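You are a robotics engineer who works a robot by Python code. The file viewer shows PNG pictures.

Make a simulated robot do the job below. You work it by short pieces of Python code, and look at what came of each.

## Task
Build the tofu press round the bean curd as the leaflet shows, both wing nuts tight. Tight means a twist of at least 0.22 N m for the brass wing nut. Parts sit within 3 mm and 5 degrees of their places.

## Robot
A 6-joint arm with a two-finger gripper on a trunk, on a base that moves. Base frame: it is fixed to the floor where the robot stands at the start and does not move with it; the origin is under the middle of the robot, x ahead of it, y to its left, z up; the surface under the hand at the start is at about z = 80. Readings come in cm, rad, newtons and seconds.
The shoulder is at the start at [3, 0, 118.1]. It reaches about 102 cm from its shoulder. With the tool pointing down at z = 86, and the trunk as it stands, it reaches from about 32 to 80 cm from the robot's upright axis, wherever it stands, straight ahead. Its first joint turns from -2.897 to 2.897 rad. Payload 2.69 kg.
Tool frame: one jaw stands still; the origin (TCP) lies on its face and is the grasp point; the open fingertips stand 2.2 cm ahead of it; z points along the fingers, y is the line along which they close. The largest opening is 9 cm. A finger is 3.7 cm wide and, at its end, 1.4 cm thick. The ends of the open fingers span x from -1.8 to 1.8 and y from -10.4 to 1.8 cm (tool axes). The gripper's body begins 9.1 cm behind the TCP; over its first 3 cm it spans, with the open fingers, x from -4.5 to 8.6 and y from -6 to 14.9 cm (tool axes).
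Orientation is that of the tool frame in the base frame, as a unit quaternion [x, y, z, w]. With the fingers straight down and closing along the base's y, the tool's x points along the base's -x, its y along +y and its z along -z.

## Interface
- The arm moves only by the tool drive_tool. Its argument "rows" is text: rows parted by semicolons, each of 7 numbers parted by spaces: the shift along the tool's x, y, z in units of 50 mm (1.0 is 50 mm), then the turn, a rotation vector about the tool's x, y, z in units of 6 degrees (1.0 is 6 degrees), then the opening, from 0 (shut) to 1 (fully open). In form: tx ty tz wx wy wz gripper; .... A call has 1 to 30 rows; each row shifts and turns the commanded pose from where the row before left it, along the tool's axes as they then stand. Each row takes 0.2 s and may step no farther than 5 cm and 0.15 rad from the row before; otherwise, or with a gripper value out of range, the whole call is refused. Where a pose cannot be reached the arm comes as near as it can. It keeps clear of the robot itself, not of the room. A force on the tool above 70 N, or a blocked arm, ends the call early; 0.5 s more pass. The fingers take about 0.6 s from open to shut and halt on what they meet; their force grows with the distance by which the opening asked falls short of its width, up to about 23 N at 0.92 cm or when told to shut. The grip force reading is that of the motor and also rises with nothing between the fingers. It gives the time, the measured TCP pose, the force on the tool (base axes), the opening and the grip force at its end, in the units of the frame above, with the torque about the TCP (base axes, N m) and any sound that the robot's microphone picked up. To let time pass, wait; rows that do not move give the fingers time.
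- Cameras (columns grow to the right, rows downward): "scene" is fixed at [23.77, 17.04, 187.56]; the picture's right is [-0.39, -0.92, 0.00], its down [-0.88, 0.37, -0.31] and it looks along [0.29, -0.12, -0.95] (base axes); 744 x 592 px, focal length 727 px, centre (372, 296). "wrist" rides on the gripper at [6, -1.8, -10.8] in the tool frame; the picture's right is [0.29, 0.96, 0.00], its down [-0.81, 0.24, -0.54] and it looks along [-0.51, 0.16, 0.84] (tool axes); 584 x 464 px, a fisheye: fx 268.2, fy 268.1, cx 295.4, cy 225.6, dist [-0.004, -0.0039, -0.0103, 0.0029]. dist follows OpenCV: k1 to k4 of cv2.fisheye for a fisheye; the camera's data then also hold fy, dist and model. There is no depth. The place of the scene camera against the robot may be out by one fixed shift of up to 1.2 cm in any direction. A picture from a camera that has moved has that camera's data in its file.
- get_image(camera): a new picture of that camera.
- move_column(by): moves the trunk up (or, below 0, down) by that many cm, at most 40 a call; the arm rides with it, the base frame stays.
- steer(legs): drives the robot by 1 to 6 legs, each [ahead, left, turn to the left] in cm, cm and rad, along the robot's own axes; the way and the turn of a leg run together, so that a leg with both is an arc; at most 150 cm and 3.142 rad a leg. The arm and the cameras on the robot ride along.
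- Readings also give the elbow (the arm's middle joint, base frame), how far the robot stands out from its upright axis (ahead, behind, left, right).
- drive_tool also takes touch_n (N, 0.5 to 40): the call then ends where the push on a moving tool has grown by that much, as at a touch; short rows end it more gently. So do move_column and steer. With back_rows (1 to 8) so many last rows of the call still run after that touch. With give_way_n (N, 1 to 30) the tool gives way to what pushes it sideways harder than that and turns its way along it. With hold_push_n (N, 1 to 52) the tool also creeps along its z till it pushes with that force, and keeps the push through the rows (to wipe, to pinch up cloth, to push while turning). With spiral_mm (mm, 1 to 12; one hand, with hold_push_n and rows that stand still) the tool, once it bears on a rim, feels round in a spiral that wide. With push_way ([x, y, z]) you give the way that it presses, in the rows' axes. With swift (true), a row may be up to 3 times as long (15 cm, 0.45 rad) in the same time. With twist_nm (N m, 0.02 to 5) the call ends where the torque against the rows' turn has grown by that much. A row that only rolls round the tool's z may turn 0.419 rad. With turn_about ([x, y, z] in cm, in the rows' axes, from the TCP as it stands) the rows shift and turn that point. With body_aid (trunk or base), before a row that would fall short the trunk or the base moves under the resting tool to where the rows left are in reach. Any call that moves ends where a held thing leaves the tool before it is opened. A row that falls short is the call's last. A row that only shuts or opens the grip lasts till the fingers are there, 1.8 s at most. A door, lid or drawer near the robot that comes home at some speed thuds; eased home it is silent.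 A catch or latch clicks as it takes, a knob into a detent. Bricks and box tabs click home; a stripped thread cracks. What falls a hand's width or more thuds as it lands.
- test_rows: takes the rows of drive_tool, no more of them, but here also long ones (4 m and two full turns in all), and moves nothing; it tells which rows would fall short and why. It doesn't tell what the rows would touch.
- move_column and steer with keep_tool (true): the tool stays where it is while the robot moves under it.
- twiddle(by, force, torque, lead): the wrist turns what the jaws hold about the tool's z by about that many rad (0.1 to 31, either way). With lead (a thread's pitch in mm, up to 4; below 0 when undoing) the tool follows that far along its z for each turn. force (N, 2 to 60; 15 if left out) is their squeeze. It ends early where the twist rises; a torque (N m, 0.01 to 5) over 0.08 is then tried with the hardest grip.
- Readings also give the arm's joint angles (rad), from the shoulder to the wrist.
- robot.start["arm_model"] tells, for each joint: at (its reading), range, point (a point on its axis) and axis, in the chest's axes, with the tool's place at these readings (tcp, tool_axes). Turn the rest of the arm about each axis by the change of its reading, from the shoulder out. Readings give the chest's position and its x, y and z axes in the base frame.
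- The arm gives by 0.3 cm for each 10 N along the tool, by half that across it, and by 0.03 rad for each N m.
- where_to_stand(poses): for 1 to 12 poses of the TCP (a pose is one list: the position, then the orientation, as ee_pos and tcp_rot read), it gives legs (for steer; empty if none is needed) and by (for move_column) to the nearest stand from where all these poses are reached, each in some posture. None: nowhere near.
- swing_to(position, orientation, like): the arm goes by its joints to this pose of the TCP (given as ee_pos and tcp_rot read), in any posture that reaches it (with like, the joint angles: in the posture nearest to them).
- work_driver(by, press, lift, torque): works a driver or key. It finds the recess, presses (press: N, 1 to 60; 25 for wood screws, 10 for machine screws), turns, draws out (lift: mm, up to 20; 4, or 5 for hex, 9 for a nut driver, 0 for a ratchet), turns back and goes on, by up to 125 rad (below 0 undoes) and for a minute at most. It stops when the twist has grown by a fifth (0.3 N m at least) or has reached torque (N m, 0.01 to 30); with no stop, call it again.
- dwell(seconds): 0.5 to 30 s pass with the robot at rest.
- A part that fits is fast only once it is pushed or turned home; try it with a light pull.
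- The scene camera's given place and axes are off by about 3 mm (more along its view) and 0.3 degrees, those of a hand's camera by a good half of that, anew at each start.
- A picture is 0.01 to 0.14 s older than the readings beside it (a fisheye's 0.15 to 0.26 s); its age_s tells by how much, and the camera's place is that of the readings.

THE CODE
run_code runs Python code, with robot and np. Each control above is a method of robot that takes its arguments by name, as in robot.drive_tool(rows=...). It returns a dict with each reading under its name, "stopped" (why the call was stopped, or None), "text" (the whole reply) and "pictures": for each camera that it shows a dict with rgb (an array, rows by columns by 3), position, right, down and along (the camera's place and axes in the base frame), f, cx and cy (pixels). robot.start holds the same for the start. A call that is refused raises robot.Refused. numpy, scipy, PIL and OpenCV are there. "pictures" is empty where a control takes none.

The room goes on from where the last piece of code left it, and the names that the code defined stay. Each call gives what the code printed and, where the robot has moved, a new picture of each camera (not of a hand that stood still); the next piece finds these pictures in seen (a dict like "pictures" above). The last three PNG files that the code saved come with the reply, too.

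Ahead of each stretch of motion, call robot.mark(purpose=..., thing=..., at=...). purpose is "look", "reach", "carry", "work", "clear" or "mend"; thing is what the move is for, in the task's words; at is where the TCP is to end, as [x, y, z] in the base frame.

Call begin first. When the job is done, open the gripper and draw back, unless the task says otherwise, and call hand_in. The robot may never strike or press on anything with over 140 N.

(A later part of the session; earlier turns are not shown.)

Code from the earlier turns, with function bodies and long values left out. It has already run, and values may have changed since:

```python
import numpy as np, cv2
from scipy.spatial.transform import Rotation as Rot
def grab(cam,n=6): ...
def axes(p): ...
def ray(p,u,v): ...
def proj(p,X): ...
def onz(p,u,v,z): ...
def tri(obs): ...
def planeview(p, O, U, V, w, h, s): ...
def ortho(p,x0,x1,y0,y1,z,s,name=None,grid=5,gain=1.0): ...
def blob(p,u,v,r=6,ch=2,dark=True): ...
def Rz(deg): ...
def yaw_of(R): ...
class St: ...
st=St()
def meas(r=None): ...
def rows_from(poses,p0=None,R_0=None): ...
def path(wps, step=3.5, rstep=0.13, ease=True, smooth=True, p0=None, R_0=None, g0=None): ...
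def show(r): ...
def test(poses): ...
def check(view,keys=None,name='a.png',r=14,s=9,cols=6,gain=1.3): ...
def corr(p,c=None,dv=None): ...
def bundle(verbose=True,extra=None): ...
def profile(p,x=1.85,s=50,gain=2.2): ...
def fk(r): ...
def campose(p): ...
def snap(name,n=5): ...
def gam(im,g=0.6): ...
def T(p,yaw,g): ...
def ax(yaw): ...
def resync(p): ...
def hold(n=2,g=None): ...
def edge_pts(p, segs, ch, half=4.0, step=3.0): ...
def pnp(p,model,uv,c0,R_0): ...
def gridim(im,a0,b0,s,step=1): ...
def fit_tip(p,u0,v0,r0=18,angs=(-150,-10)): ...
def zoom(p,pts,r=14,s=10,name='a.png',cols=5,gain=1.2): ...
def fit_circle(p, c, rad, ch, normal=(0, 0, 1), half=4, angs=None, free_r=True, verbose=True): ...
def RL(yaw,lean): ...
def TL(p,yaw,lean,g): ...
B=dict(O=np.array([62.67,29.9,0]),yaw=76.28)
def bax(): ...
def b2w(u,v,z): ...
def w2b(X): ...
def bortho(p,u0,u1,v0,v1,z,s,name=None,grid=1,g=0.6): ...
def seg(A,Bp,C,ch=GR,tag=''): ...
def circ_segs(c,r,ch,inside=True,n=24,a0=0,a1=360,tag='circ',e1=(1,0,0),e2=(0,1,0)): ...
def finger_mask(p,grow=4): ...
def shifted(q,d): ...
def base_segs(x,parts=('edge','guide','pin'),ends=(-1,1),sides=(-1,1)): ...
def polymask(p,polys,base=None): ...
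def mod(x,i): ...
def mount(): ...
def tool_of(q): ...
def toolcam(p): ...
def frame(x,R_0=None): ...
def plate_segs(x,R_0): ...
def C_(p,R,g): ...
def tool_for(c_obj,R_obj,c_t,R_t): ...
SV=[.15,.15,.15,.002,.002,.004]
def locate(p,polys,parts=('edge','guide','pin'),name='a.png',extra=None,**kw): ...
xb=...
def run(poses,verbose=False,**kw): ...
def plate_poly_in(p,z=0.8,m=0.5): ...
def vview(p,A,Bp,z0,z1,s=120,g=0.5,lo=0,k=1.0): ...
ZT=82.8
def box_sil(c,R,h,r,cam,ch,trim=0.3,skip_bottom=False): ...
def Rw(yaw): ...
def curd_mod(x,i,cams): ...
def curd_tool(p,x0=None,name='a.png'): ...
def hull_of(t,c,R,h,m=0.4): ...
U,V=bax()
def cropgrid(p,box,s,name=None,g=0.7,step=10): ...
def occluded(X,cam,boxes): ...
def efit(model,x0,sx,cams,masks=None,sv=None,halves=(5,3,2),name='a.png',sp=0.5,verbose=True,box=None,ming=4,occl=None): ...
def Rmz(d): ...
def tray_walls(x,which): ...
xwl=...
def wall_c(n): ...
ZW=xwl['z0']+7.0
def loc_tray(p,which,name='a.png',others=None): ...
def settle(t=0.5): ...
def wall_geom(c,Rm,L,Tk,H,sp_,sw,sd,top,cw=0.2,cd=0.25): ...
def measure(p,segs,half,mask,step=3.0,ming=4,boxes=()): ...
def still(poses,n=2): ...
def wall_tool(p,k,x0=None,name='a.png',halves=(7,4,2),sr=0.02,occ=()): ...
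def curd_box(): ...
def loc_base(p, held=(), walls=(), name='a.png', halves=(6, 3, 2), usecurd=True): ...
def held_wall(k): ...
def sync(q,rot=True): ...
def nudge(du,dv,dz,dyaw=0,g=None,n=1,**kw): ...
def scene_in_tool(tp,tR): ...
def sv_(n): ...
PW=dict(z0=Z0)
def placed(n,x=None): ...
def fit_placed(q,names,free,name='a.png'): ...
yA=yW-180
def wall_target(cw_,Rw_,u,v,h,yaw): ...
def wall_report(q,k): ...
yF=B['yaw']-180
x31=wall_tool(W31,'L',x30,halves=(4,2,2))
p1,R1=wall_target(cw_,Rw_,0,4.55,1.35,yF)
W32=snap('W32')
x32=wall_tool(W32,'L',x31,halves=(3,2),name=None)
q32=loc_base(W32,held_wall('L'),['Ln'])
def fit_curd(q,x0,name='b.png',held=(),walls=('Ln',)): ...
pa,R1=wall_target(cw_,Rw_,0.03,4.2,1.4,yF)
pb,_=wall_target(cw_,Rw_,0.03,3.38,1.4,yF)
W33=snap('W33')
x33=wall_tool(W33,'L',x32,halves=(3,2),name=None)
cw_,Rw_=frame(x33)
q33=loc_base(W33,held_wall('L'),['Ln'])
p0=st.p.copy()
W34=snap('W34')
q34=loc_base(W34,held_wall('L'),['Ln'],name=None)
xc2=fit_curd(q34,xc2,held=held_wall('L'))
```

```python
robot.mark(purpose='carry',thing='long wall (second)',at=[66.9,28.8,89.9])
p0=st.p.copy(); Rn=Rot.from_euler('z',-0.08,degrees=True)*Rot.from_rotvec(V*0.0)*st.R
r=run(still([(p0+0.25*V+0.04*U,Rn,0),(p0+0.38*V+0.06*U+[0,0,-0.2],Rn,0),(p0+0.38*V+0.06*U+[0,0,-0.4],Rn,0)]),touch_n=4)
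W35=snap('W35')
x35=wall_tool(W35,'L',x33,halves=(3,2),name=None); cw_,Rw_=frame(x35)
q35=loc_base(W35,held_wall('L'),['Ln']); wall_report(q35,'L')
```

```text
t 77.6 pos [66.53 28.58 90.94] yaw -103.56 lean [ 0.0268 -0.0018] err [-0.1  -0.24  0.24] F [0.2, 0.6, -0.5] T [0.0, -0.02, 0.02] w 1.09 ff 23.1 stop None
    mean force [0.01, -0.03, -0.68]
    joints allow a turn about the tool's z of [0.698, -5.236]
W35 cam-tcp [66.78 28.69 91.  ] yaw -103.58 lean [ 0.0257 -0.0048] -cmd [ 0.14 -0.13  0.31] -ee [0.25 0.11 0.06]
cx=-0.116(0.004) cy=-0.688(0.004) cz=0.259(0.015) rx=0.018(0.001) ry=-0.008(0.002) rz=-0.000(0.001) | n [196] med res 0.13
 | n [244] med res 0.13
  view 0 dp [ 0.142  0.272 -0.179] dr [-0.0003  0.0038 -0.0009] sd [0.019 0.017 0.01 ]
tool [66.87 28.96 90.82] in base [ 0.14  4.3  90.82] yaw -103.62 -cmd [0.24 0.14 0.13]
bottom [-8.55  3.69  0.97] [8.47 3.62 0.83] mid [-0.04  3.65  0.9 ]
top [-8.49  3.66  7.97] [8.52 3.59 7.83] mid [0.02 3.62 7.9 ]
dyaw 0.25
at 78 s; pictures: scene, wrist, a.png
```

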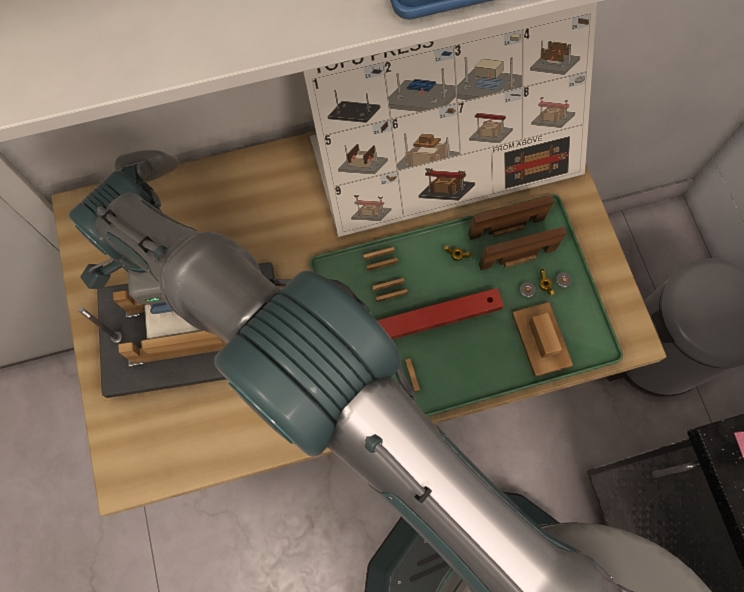

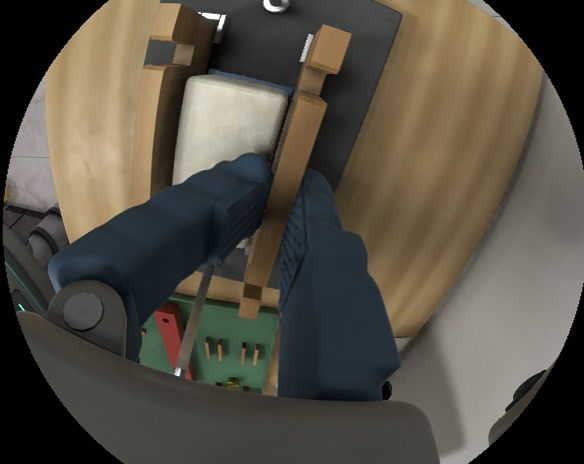

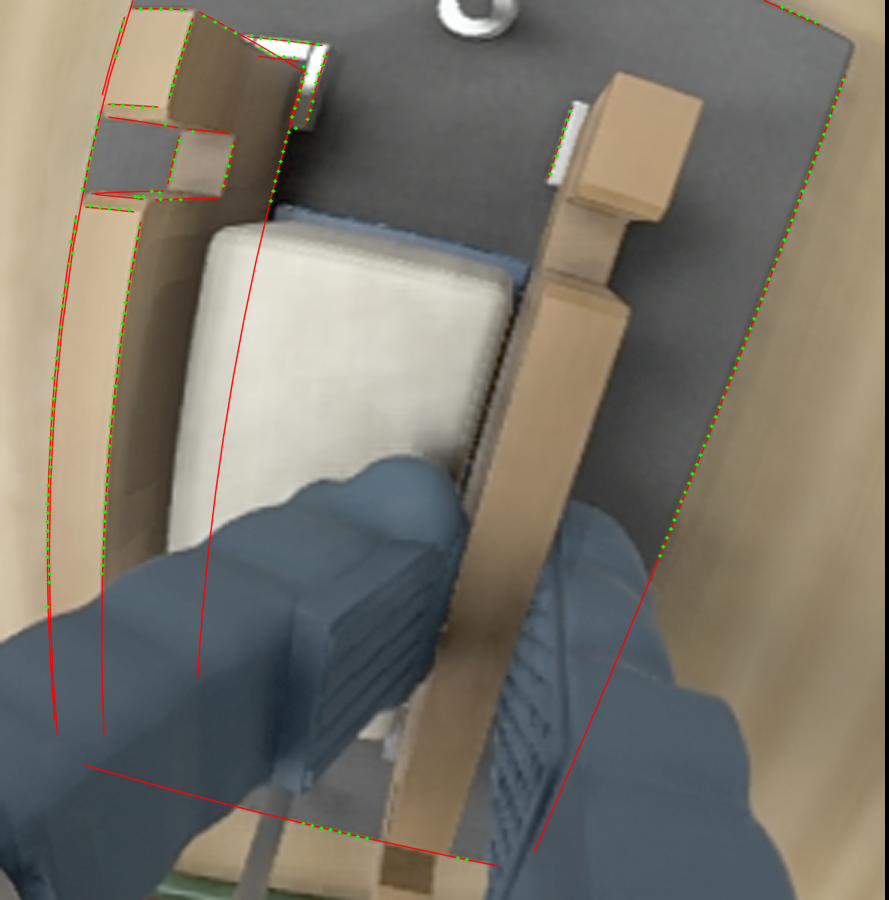

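```python
r=nudge(0.03,0.15,-0.08,-0.1,touch_n=4)
W36=snap('W36')
q36=loc_base(W36,held_wall('L'),['Ln'],name=None); o=wall_report(q36,'L')
```

```text
t 78.4 pos [66.71 28.71 90.92] yaw -103.90 lean [ 0.024  -0.0015] err [-0.08 -0.1   0.3 ] F [0.4, 0.2, -1.5] T [-0.01, -0.02, -0.01] w 1.09 ff 23.4 stop None
    mean force [-0.15, -0.04, -0.73]
    joints allow a turn about the tool's z of [0.698, -5.236]
joints [-0.428, 1.044, 0.0, 1.196, -0.016, 0.876, 2.251]
W36 cam-tcp [66.91 28.83 90.93] yaw -104.01 lean [ 0.0245 -0.0018] -cmd [0.12 0.02 0.32] -ee [0.2  0.12 0.01]
 | n [235] med res 0.11
  view 0 dp [ 0.122  0.101 -0.167] dr [ 0.0028  0.0011 -0.0018] sd [0.019 0.017 0.01 ]
tool [67.01 28.96 90.75] in base [ 0.17  4.43 90.75] yaw -104.12 -cmd [0.22 0.15 0.13]
bottom [-8.46  3.75  0.84] [8.56 3.82 0.81] mid [0.05 3.78 0.82]
top [-8.45  3.72  7.84] [8.57 3.79 7.81] mid [0.06 3.75 7.82]
dyaw -0.23
at 78 s; pictures: scene, wrist
```

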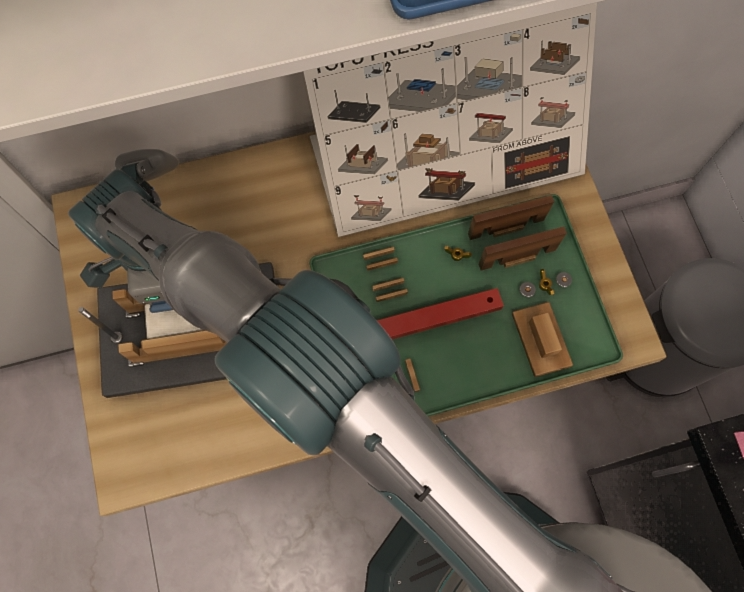

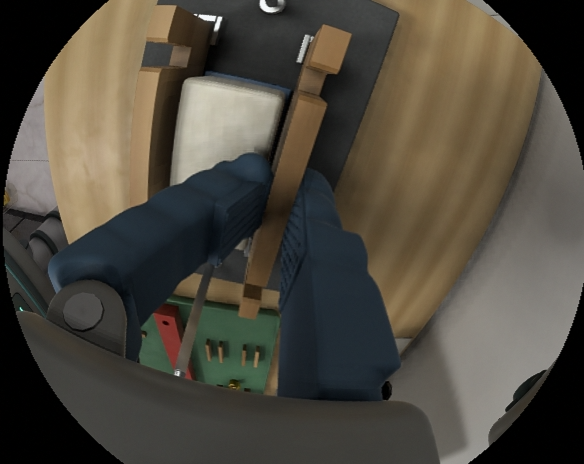

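```python
r=nudge(-0.02,0.015,-0.72,0,n=5,touch_n=4)
W37=snap('W37')
x37=wall_tool(W37,'L',x35,halves=(3,2),name=None); cw_,Rw_=frame(x37)
q37=loc_base(W37,held_wall('L'),['Ln']); o=wall_report(q37,'L')
```

```text
t 80.0 pos [66.79 28.57 90.32] yaw -103.90 lean [ 0.024  -0.0015] err [-0.01 -0.22  0.42] F [0.2, -0.5, -1.2] T [-0.04, 0.02, -0.02] w 1.09 ff 23.5 stop None
    mean force [0.02, -0.62, -1.29]
    joints allow a turn about the tool's z of [0.698, -5.236]
joints [-0.426, 1.052, 0.0, 1.194, -0.016, 0.867, 2.25]
W37 cam-tcp [66.91 28.78 90.3 ] yaw -104.01 lean [ 0.0251 -0.0014] -cmd [ 0.12 -0.01  0.4 ] -ee [ 0.12  0.21 -0.02]
cx=-0.116(0.004) cy=-0.687(0.004) cz=0.266(0.015) rx=0.018(0.001) ry=-0.009(0.002) rz=0.000(0.001) | n [197] med res 0.14
 | n [228] med res 0.14
  view 0 dp [ 0.192  0.11  -0.161] dr [-0.0003  0.0034  0.001 ] sd [0.019 0.016 0.009]
tool [67.08 28.88 90.14] in base [ 0.11  4.52 90.14] yaw -103.96 -cmd [0.28 0.09 0.24]
bottom [-8.55  3.85  0.26] [8.46 3.87 0.16] mid [-0.04  3.86  0.21]
top [-8.51  3.83  7.26] [8.5  3.85 7.16] mid [-0.    3.84  7.21]
dyaw -0.08
at 80 s; pictures: scene, wrist, a.png
```

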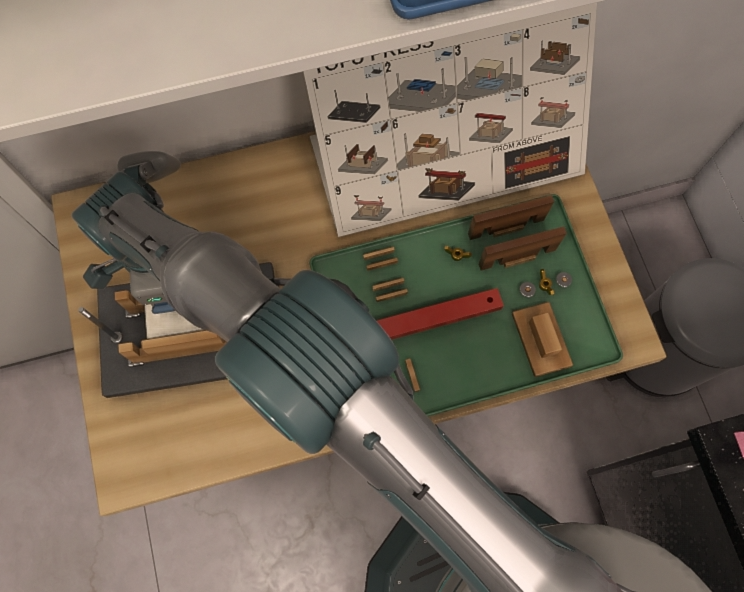

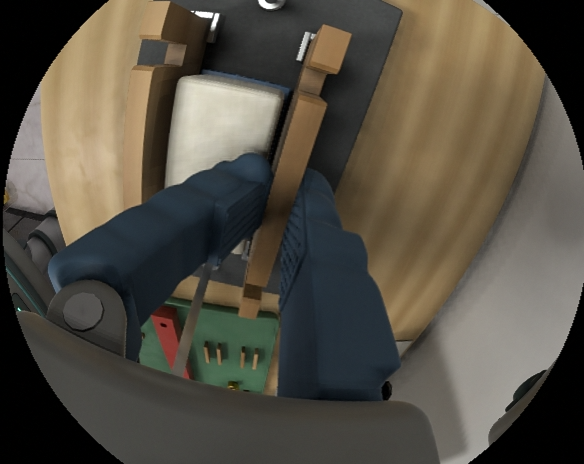

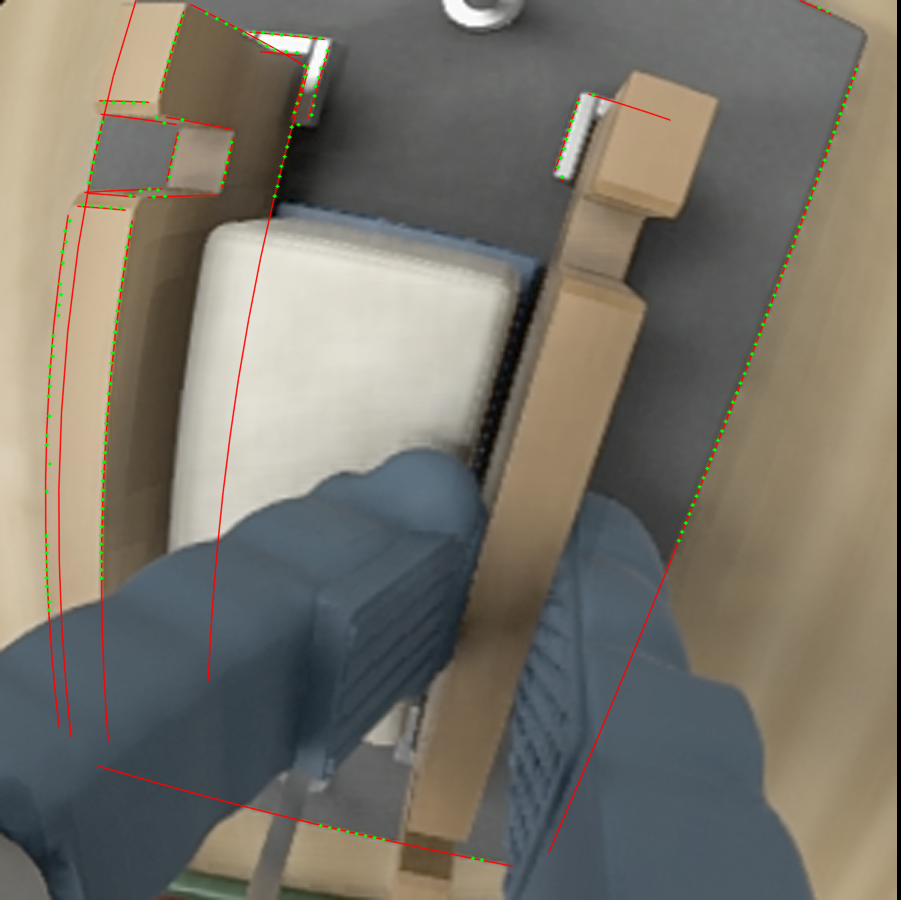

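```python
robot.mark(purpose='clear',thing='long wall (second)',at=[67.2,28.6,93.8])
p0=st.p.copy(); Rr=st.R
r=run([(p0,Rr,0.185),(p0+0.1*V+[0,0,0.1],Rr,0.185),(p0+0.18*V+[0,0,0.7],Rr,0.185),(p0+0.25*V+[0,0,1.8],Rr,0.28)]+still([(p0+0.4*V+[0,0,3.0],Rr,0.28),(p0+0.5*V+[0,0,3.7],Rr,0.28)],1))
W38=snap('W38')
PW.update(Lfu=0,Lfv=3.85,Lfa=0,Lfh=0,Lft=0)
q38=loc_base(W38,[],['Ln','Lf'],name=None)
x=fit_placed(q38,['Ln','Lf'],['Ln','Lf']); PW.update(x)
xc2=fit_curd(q38,xc2,walls=('Ln','Lf'))
```

```text
t 82.0 pos [67.   28.6  93.88] yaw -103.90 lean [ 0.0253 -0.0031] err [-0.28 -0.07  0.28] F [-0.3, -0.3, 0.1] T [0.0, -0.03, -0.03] w 2.53 ff 0.1 stop None
    joints allow a turn about the tool's z of [0.698, -5.236]
W38 cam-tcp [67.29 28.57 93.8 ] yaw -104.03 lean [ 0.0228 -0.0026] -cmd [ 0.  -0.1  0.2] -ee [ 0.29 -0.03 -0.08]
 | n [400] med res 0.22
  view 0 dp [ 0.168  0.209 -0.392] dr [0.0005 0.0019 0.0017] sd [0.012 0.015 0.008]
tool [67.44 28.79 93.4 ] in base [ 0.11  4.9  93.4 ] yaw -103.93 -cmd [ 0.16  0.12 -0.2 ]
Lnu=-0.083(0.008) Lnv=-3.916(0.023) Lna=0.158(0.076) Lnh=-0.184(0.053) Lnt=0.040(0.131) Lfu=0.014(0.007) Lfv=3.819(0.017) Lfa=0.010(0.052) Lfh=0.016(0.020) Lft=0.185(0.147) | n [238] med res 0.08
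cx=62.831(0.006) cy=30.116(0.010) yaw=76.602(0.120) | n [81] med res 0.13
curd [0.29 0.1  0.  ] dyaw 0.48
at 82 s; pictures: scene, wrist, a.png, b.png
```

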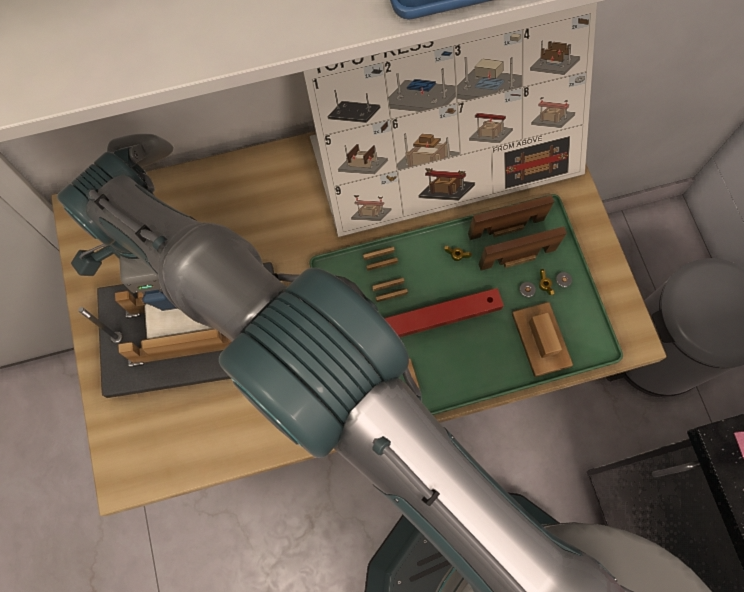

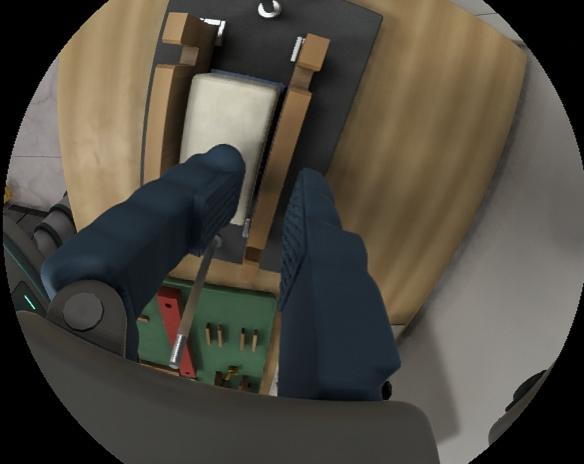

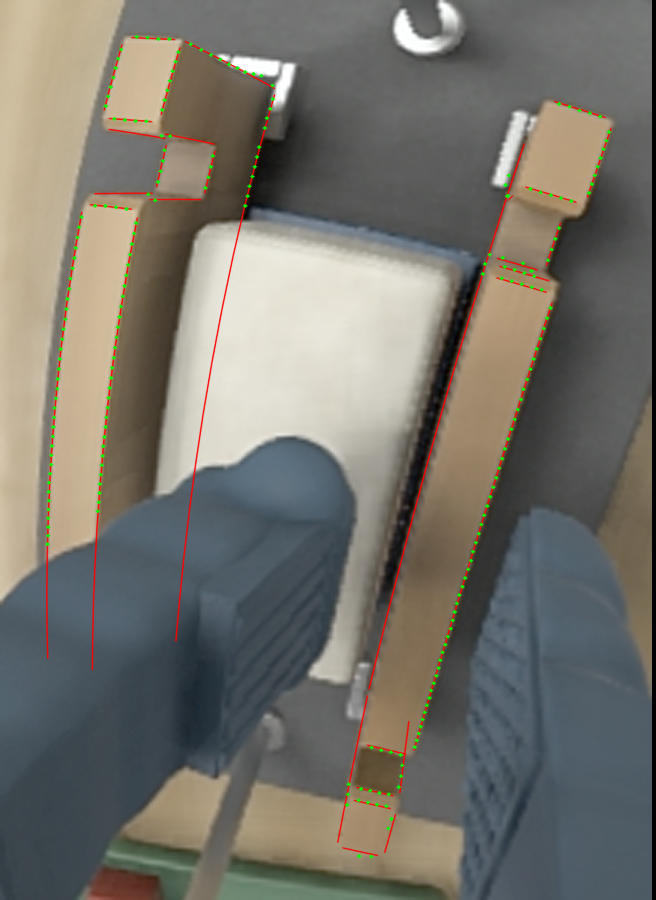

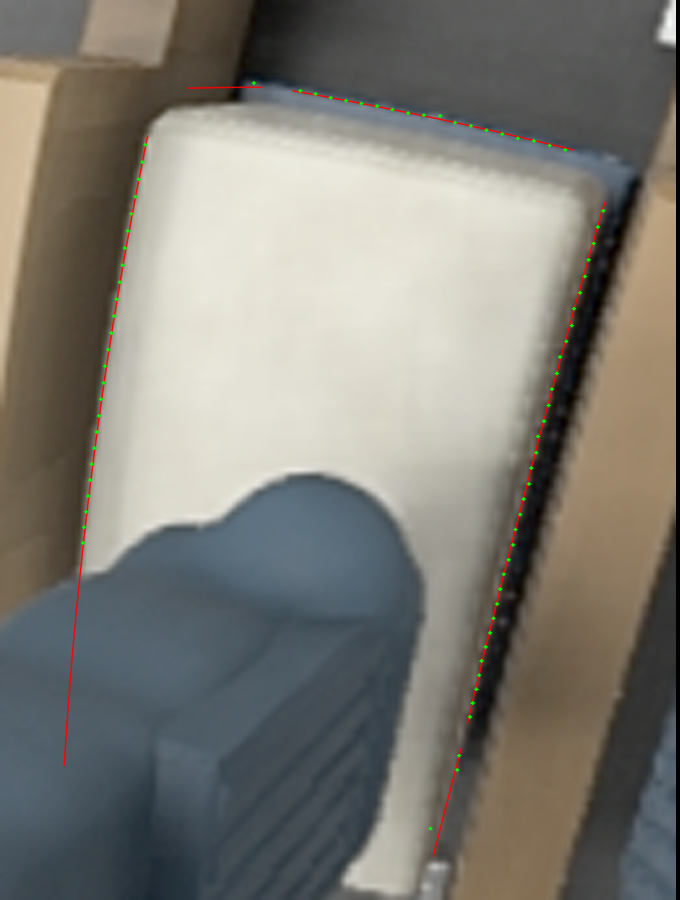

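```python
def curd_mod(x,i,cams): return box_sil([x['cx'],x['cy'],x['z0']+x['H']/2],Rw(x['yaw']),[x['L'],x['W'],x['H']/2],x['r'],cams[i],(1,0,0))
xc2.update(zip(['cx','cy'],b2w(0.05,0.08,0)[:2])); xc2=fit_curd(q38,xc2,walls=('Ln','Lf'),name=None)
PW.update(Lnh=0,Lfh=0,Lnt=0,Lft=0,Lnv=-3.88,Lfv=3.82,Lnu=-0.07,Lna=0.08)
st.d=np.array([0.25,0.0,-0.2]); st.dR=Rot.identity()
ex,ey=ax(yA); gW=wall_c('S1')+ey*0.95
robot.mark(purpose='reach',thing='short wall (first)',at=[float(gW[0]),float(gW[1]),87.55])
r=run(still(path([C_(b2w(-4,6.5,94.6),Rz(yF),0.28),C_(b2w(-12,6.6,94.6),Rz(yF),0.28),C_(b2w(-19,5.2,94.4),Rz(-102),0.28),C_([57.5,-4,93.5],Rz(-99),0.28),C_([55.2,-19,91.6],Rz(yA),0.28),C_([gW[0],gW[1],90.3],Rz(yA),0.28)],step=3.8)))
W39=snap('W39')
q39=loc_tray(W39,['S1','S2']); tp,tR=tool_of(q39); print('wall top in tool',tR.inv().apply(wall_c('S1')+[0,0,7]-tp))
```

```text
cx=62.771(0.005) cy=29.858(0.008) yaw=76.641(0.110) | n [86] med res 0.11
curd [0.02 0.11 0.  ] dyaw 0.52
t 86.6 pos [ 54.64 -21.79  90.45] yaw -97.38 lean [0.0019 0.007 ] err [-0.13 -0.21 -0.05] F [-0.2, -0.1, 0.0] T [0.0, -0.05, 0.0] w 2.53 ff 0.0 stop None
    mean force [0.24, -0.01, 0.18]
    joints allow a turn about the tool's z of [1.745, -4.189]
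W39 cam-tcp [ 54.76 -21.65  90.44] yaw -97.59 lean [0.0027 0.0067] -cmd [-0.01 -0.07 -0.06] -ee [ 0.12  0.14 -0.01]
 | n [203] med res 0.16
  view 0 dp [ 0.357 -0.005 -0.22 ] dr [0.0002 0.0007 0.0041] sd [0.022 0.025 0.017]
tool [ 55.13 -21.65  90.22] yaw -97.36 -cmd [ 0.36 -0.07 -0.28]
wall top in tool [ 0.03085206 -1.07214833  2.94691193]
at 87 s; pictures: scene, wrist, a.png
```

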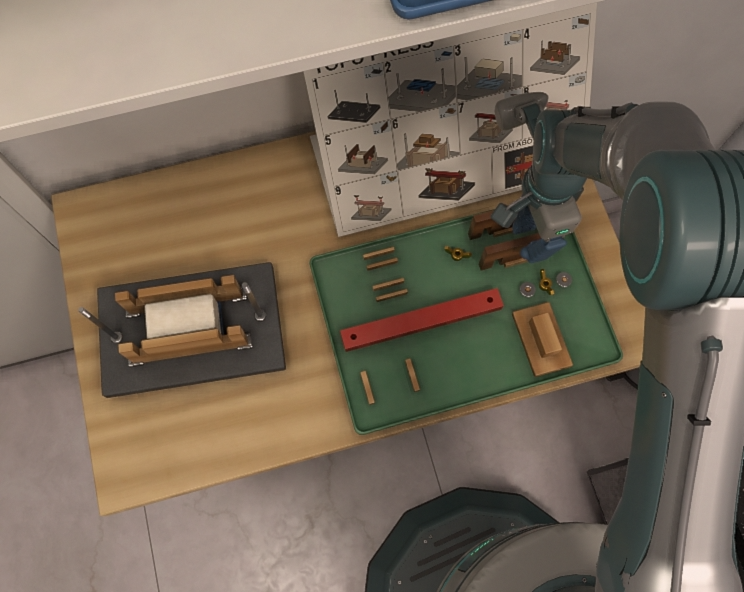

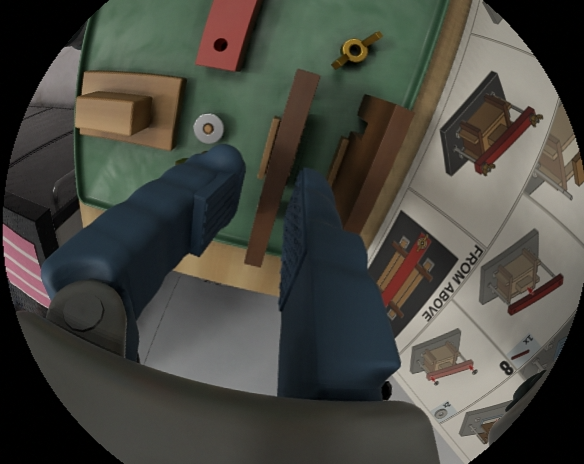

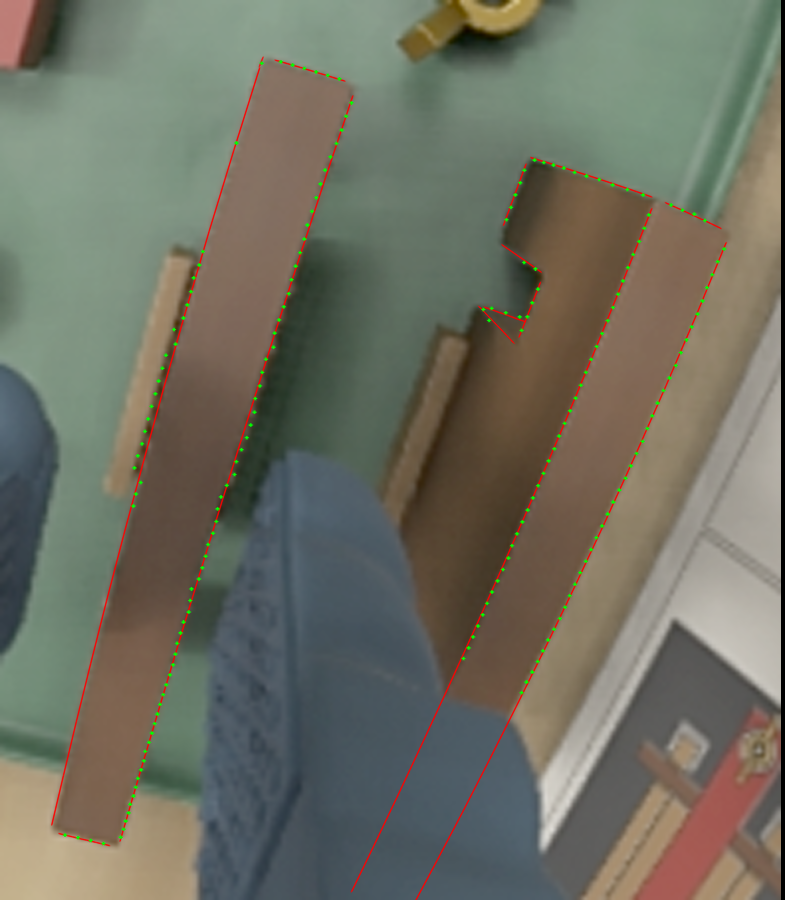

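```python
sync(q39,rot=False); gW=wall_c('S1')+ey*0.88
r=run(still(path([C_([gW[0],gW[1],89.5],Rz(yA),0.28),C_([gW[0],gW[1],ZW+0.28],Rz(yA),0.28)],step=1.2)),touch_n=6)
W40=snap('W40')
q40=loc_tray(W40,['S1','S2']); tp,tR=tool_of(q40); c_=tR.inv().apply(wall_c('S1')+[0,0,7]-tp); print('wall top in tool',c_)
```

```text
t 88.2 pos [ 54.57 -21.62  87.64] yaw -97.54 lean [0.0019 0.007 ] err [-0.02 -0.11 -0.19] F [-0.8, -0.8, -0.7] T [0.0, 0.05, 0.02] w 2.53 ff 0.1 stop None
    mean force [-0.32, 0.11, -0.17]
    joints allow a turn about the tool's z of [1.745, -4.189]
W40 cam-tcp [ 54.53 -21.54  87.68] yaw -97.60 lean [0.0043 0.0053] -cmd [-0.07 -0.03 -0.15] -ee [-0.04  0.08  0.04]
 | n [150] med res 0.14
  view 0 dp [ 0.544  0.053 -0.95 ] dr [-0.0016  0.0033  0.0071] sd [0.019 0.018 0.017]
tool [ 55.08 -21.49  86.74] yaw -97.19 -cmd [ 0.49  0.01 -1.09]
wall top in tool [-0.09214027 -0.99359    -0.53470284]
at 88 s; pictures: scene, wrist, a.png
```

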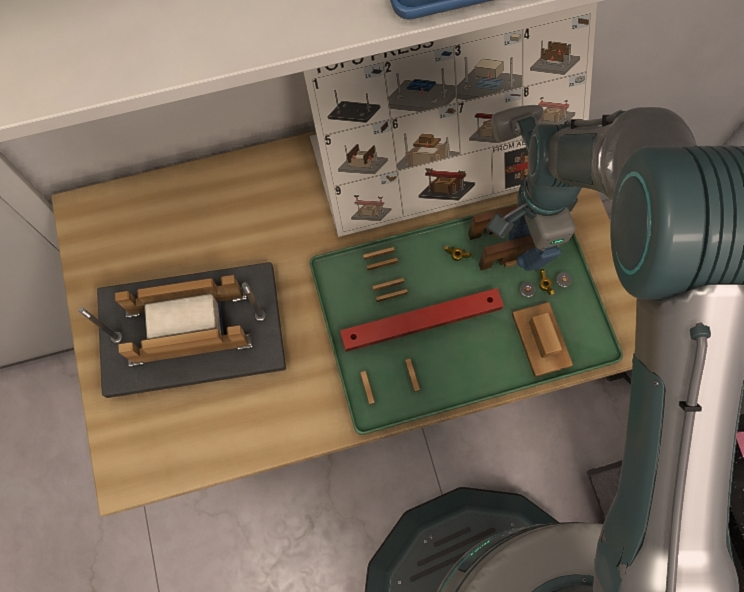

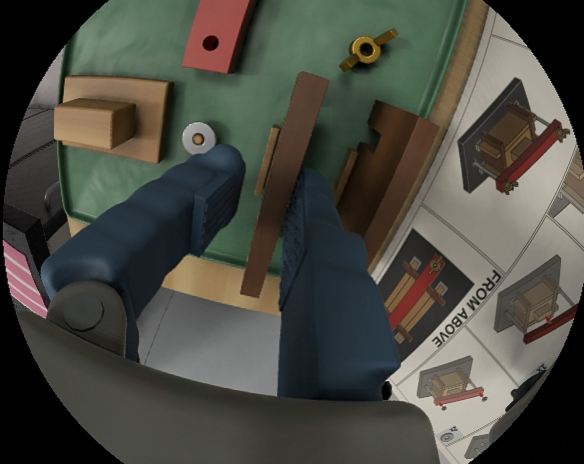

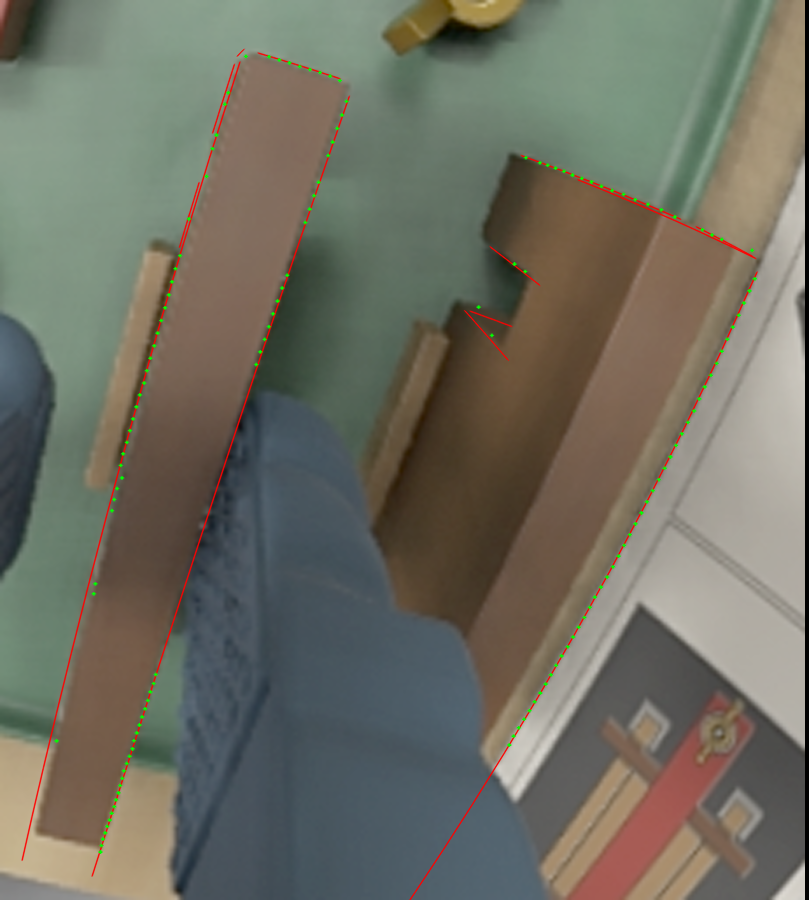

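```python
def cam_at(p,tp,tR):
    q=dict(p); C,A=mount(); q['position']=tp+tR.apply(C); q['right'],q['down'],q['along']=tR.apply(A); return q
def pred(p): return cam_at(p,p['cmd'][0]+st.d,p['tR'])
def loc_tray(p,which,name='a.png',others=None,halves=(4,3,2)):
    _,cs=efit(lambda x,i:tray_walls(x,which)[0],xwl,{},[pred(p)],sv=[SV],halves=halves,ming=8,occl=lambda x,i:tray_walls(x,others or which)[1],name=name)
    tp,tR=tool_of(cs[0]); print('tool',tp.round(2),'yaw %.2f'%yaw_of(tR),'-cmd',(tp-st.p).round(2)); return cs[0]
q40=loc_tray(W40,['S1','S2']); tp,tR=tool_of(q40); c_=tR.inv().apply(wall_c('S1')+[0,0,7]-tp); print('wall top in tool',c_)
x40=wall_tool(W40,'S',dict(cx=c_[0],cy=c_[1],cz=c_[2],rx=0,ry=0,rz=0),sr=0.006,halves=(3,2),name=None)
```

```text
| n [196] med res 0.18
  view 0 dp [ 0.06   0.083 -0.043] dr [-0.0005  0.0027  0.0039] sd [0.018 0.019 0.016]
tool [ 55.01 -21.49  87.51] yaw -97.38 -cmd [ 0.42  0.01 -0.32]
wall top in tool [-0.08983996 -0.92320438  0.23551732]
cx=-0.084(0.008) cy=-0.920(0.006) cz=0.235(0.039) rx=-0.002(0.006) ry=0.000(0.006) rz=-0.003(0.001) | n [65] med res 0.14
at 88 s; pictures: a.png
```

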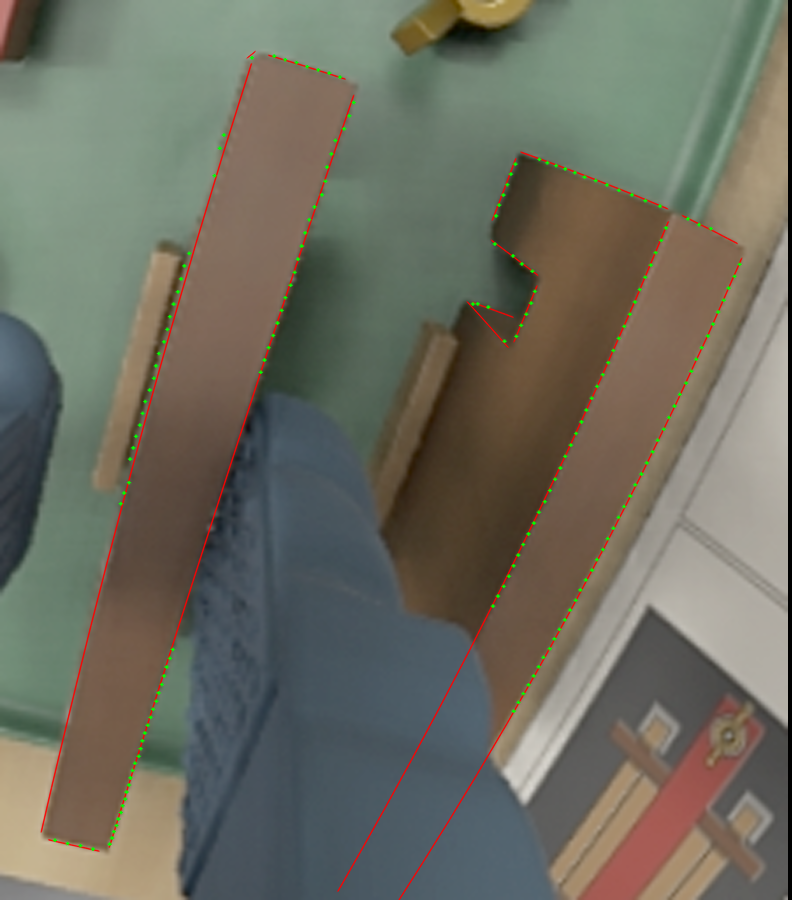

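```python
p0=st.p.copy(); pg=p0-ey*0.16; Rr=st.R
r=run([(pg,Rr,0.2),(pg,Rr,0.13),(pg,Rr,0.0),(pg,Rr,0.0)])
assert 0.95<r['grip_width']<1.3 and r['finger_force']>18
cw_=np.array([-0.08,-0.69,0.235]); Rw_=Rot.from_rotvec([0.018,-0.005,0])
yL=B['yaw']-90
p1,R1=wall_target(cw_,Rw_,6.0,-0.03,7.7,yL); print(p1)
robot.mark(purpose='carry',thing='short wall (first)',at=[float(p1[0]),float(p1[1]),89.9])
p0=st.p.copy(); st.d=np.array([0.1,0.1,-0.15])
r=run(still(path([(p0+[0,0,2.6],Rr,0),C_([53.5,-15,94],Rz(-88),0),C_([50,4,97.5],Rz(-58),0),C_([50,23,98.2],Rz(-28),0),C_([57,36.5,98.2],R1,0),C_(p1+[-0.6,0.1,0.4],R1,0),C_(p1,R1,0)],step=3.2)))
W41=snap('W41')
x41=wall_tool(W41,'S',dict(cx=-0.08,cy=-0.69,cz=0.235,rx=0.018,ry=-0.005,rz=0),halves=(4,2,2),name='b.png',sr=0.012); cw_,Rw_=frame(x41)
def loc_base(p,held=(),walls=(),name='a.png',halves=(5,3,2),extra_boxes=(),extra_segs=(),q=None):
    t=toolcam(p); m=polymask(p,[hull_of(t,c,R,h,0.15) for c,R,h in held]); q=q or pred(p)
    Sw=list(extra_segs);Bx=[curd_box()]+list(extra_boxes)
    for w_ in walls:
        s_,b_=placed(w_); Sw+=s_; Bx+=b_
    for e in(-1,1): Bx.append((b2w(e*10.8,0,ZT+7),np.eye(3),[.6,.6,7]))
    Sb=base_segs(xb,('edge','guide'))
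    _,cs=efit(lambda x,i:Sb+Sw,xb,{},[q],[m],sv=[SV],halves=halves,name=name,occl=lambda x,i:Bx,ming=6)
    tp,tR=tool_of(cs[0]); print('tool',tp.round(2),'in base',w2b(tp).round(2),'yaw %.2f'%yaw_of(tR),'-cmd',(tp-st.p).round(2)); return cs[0]
q41=loc_base(W41,held_wall('S'),['Ln','Lf']); o=wall_report(q41,'S')
```

```text
t 89.3 pos [ 54.43 -21.54  87.87] yaw -97.54 lean [0.0034 0.0083] err [-0.   -0.05  0.04] F [1.0, -0.1, 0.6] T [0.03, -0.07, 0.02] w 1.08 ff 23.2 stop None
    mean force [0.73, -0.62, 0.67]
    joints allow a turn about the tool's z of [1.745, -4.189]
[64.16056267 36.37849749 97.59777825]
t 95.4 pos [64.07 35.92 98.11] yaw -14.25 lean [0.0032 0.0258] err [ 0.01 -0.36  0.36] F [-0.6, 0.0, -0.3] T [0.0, -0.01, 0.01] w 1.08 ff 23.2 stop None
    mean force [-0.11, -0.08, -0.34]
    joints allow a turn about the tool's z of [2.269, -3.665]
W41 cam-tcp [64.14 36.26 98.04] yaw -14.21 lean [0.0028 0.0266] -cmd [ 0.08 -0.02  0.29] -ee [ 0.07  0.34 -0.07]
cx=-0.154(0.008) cy=-0.684(0.004) cz=0.339(0.030) rx=0.021(0.001) ry=-0.011(0.004) rz=-0.002(0.001) | n [119] med res 0.13
 | n [395] med res 0.16
  view 0 dp [-0.098  0.143  0.301] dr [-0.0018 -0.0036 -0.0007] sd [0.019 0.026 0.013]
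tool [64.1  36.5  97.92] in base [ 6.79 -0.19 97.92] yaw -14.25 -cmd [0.04 0.22 0.17]
bottom [6.11 6.33 7.98] [ 6.17 -6.27  7.85] mid [6.14 0.03 7.92]
top [ 6.08  6.26 14.98] [ 6.14 -6.35 14.85] mid [ 6.11 -0.04 14.91]
dyaw -0.26
at 95 s; pictures: scene, wrist, b.png, a.png
```

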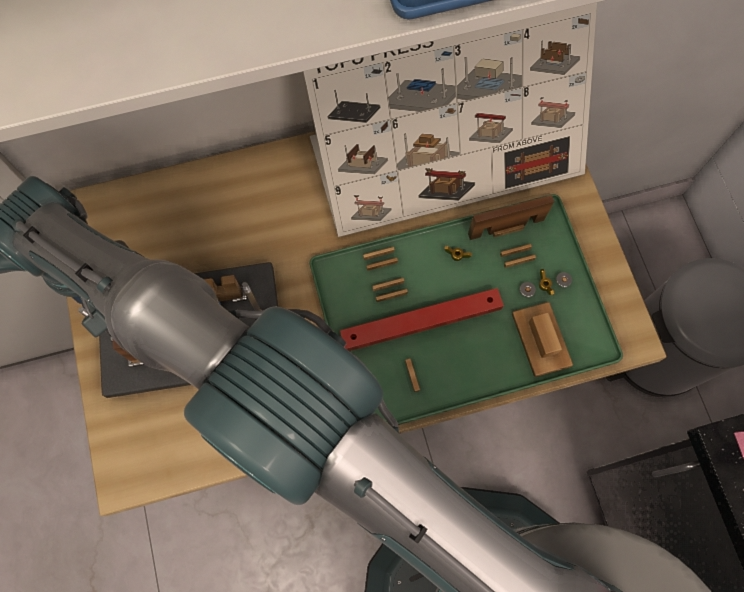

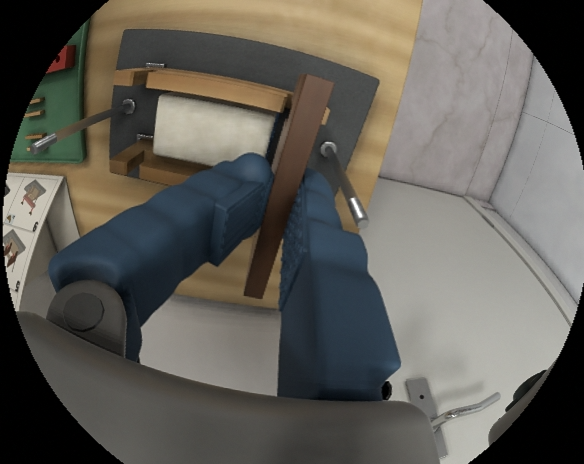

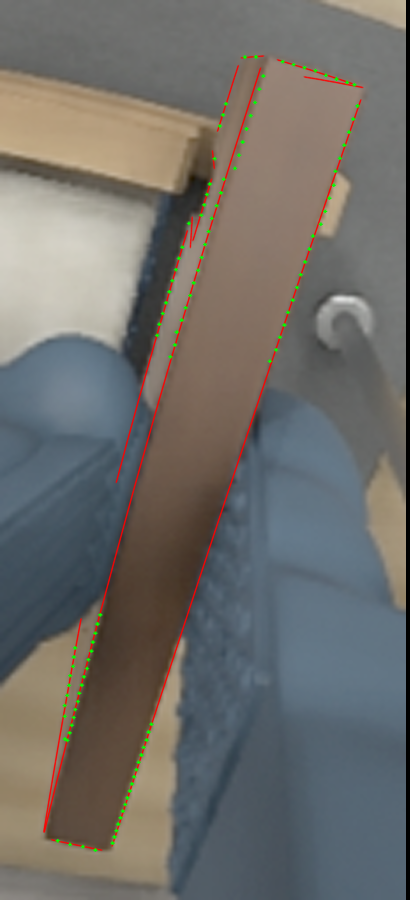

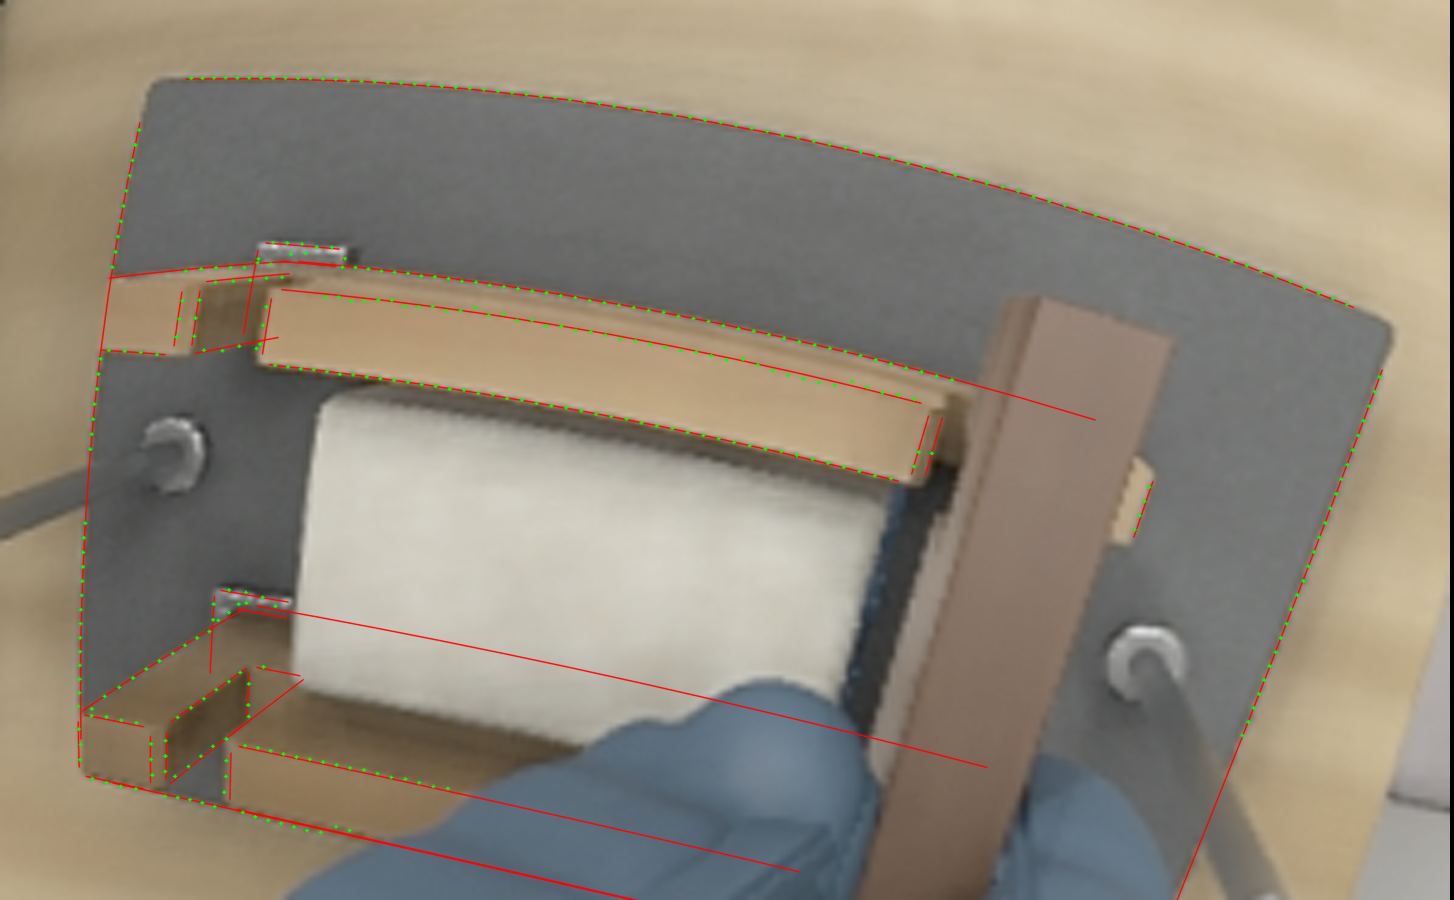

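```python
sync(q41,rot=False)
p0=st.p.copy(); Rn=Rot.from_euler('z',0.12,degrees=True)*st.R; dp=-0.13*U-0.05*V
r=run(still([(p0+dp+[0,0,-z],Rn,0) for z in(0.2,0.6,1.0,1.4,1.8)]),touch_n=4)
W42=snap('W42')
x42=wall_tool(W42,'S',x41,halves=(3,2),name=None,sr=0.012); cw_,Rw_=frame(x42)
q42=loc_base(W42,held_wall('S'),['Ln','Lf']); o=wall_report(q42,'S')
```

```text
t 97.3 pos [63.95 35.94 96.29] yaw -13.67 lean [0.0009 0.0241] err [-0.03 -0.22  0.34] F [1.0, 0.4, -0.3] T [-0.04, 0.01, -0.01] w 1.08 ff 23.2 stop None
    mean force [-0.05, -0.02, -0.71]
    joints allow a turn about the tool's z of [2.269, -3.665]
W42 cam-tcp [64.17 36.09 96.31] yaw -13.70 lean [0.0026 0.0248] -cmd [ 0.19 -0.08  0.36] -ee [0.22 0.15 0.02]
cx=-0.152(0.008) cy=-0.683(0.005) cz=0.335(0.037) rx=0.021(0.001) ry=-0.011(0.006) rz=-0.001(0.001) | n [117] med res 0.15
 | n [419] med res 0.19
  view 0 dp [-0.09  -0.012  0.053] dr [-0.0018 -0.0021 -0.0093] sd [0.017 0.024 0.012]
tool [63.96 36.29 96.19] in base [ 6.55 -0.28 96.19] yaw -14.23 -cmd [-0.02  0.13  0.24]
bottom [5.87 6.24 6.25] [ 5.93 -6.37  6.12] mid [ 5.9  -0.07  6.19]
top [ 5.85  6.17 13.25] [ 5.91 -6.44 13.12] mid [ 5.88 -0.14 13.18]
dyaw -0.27
at 97 s; pictures: scene, wrist, a.png
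```

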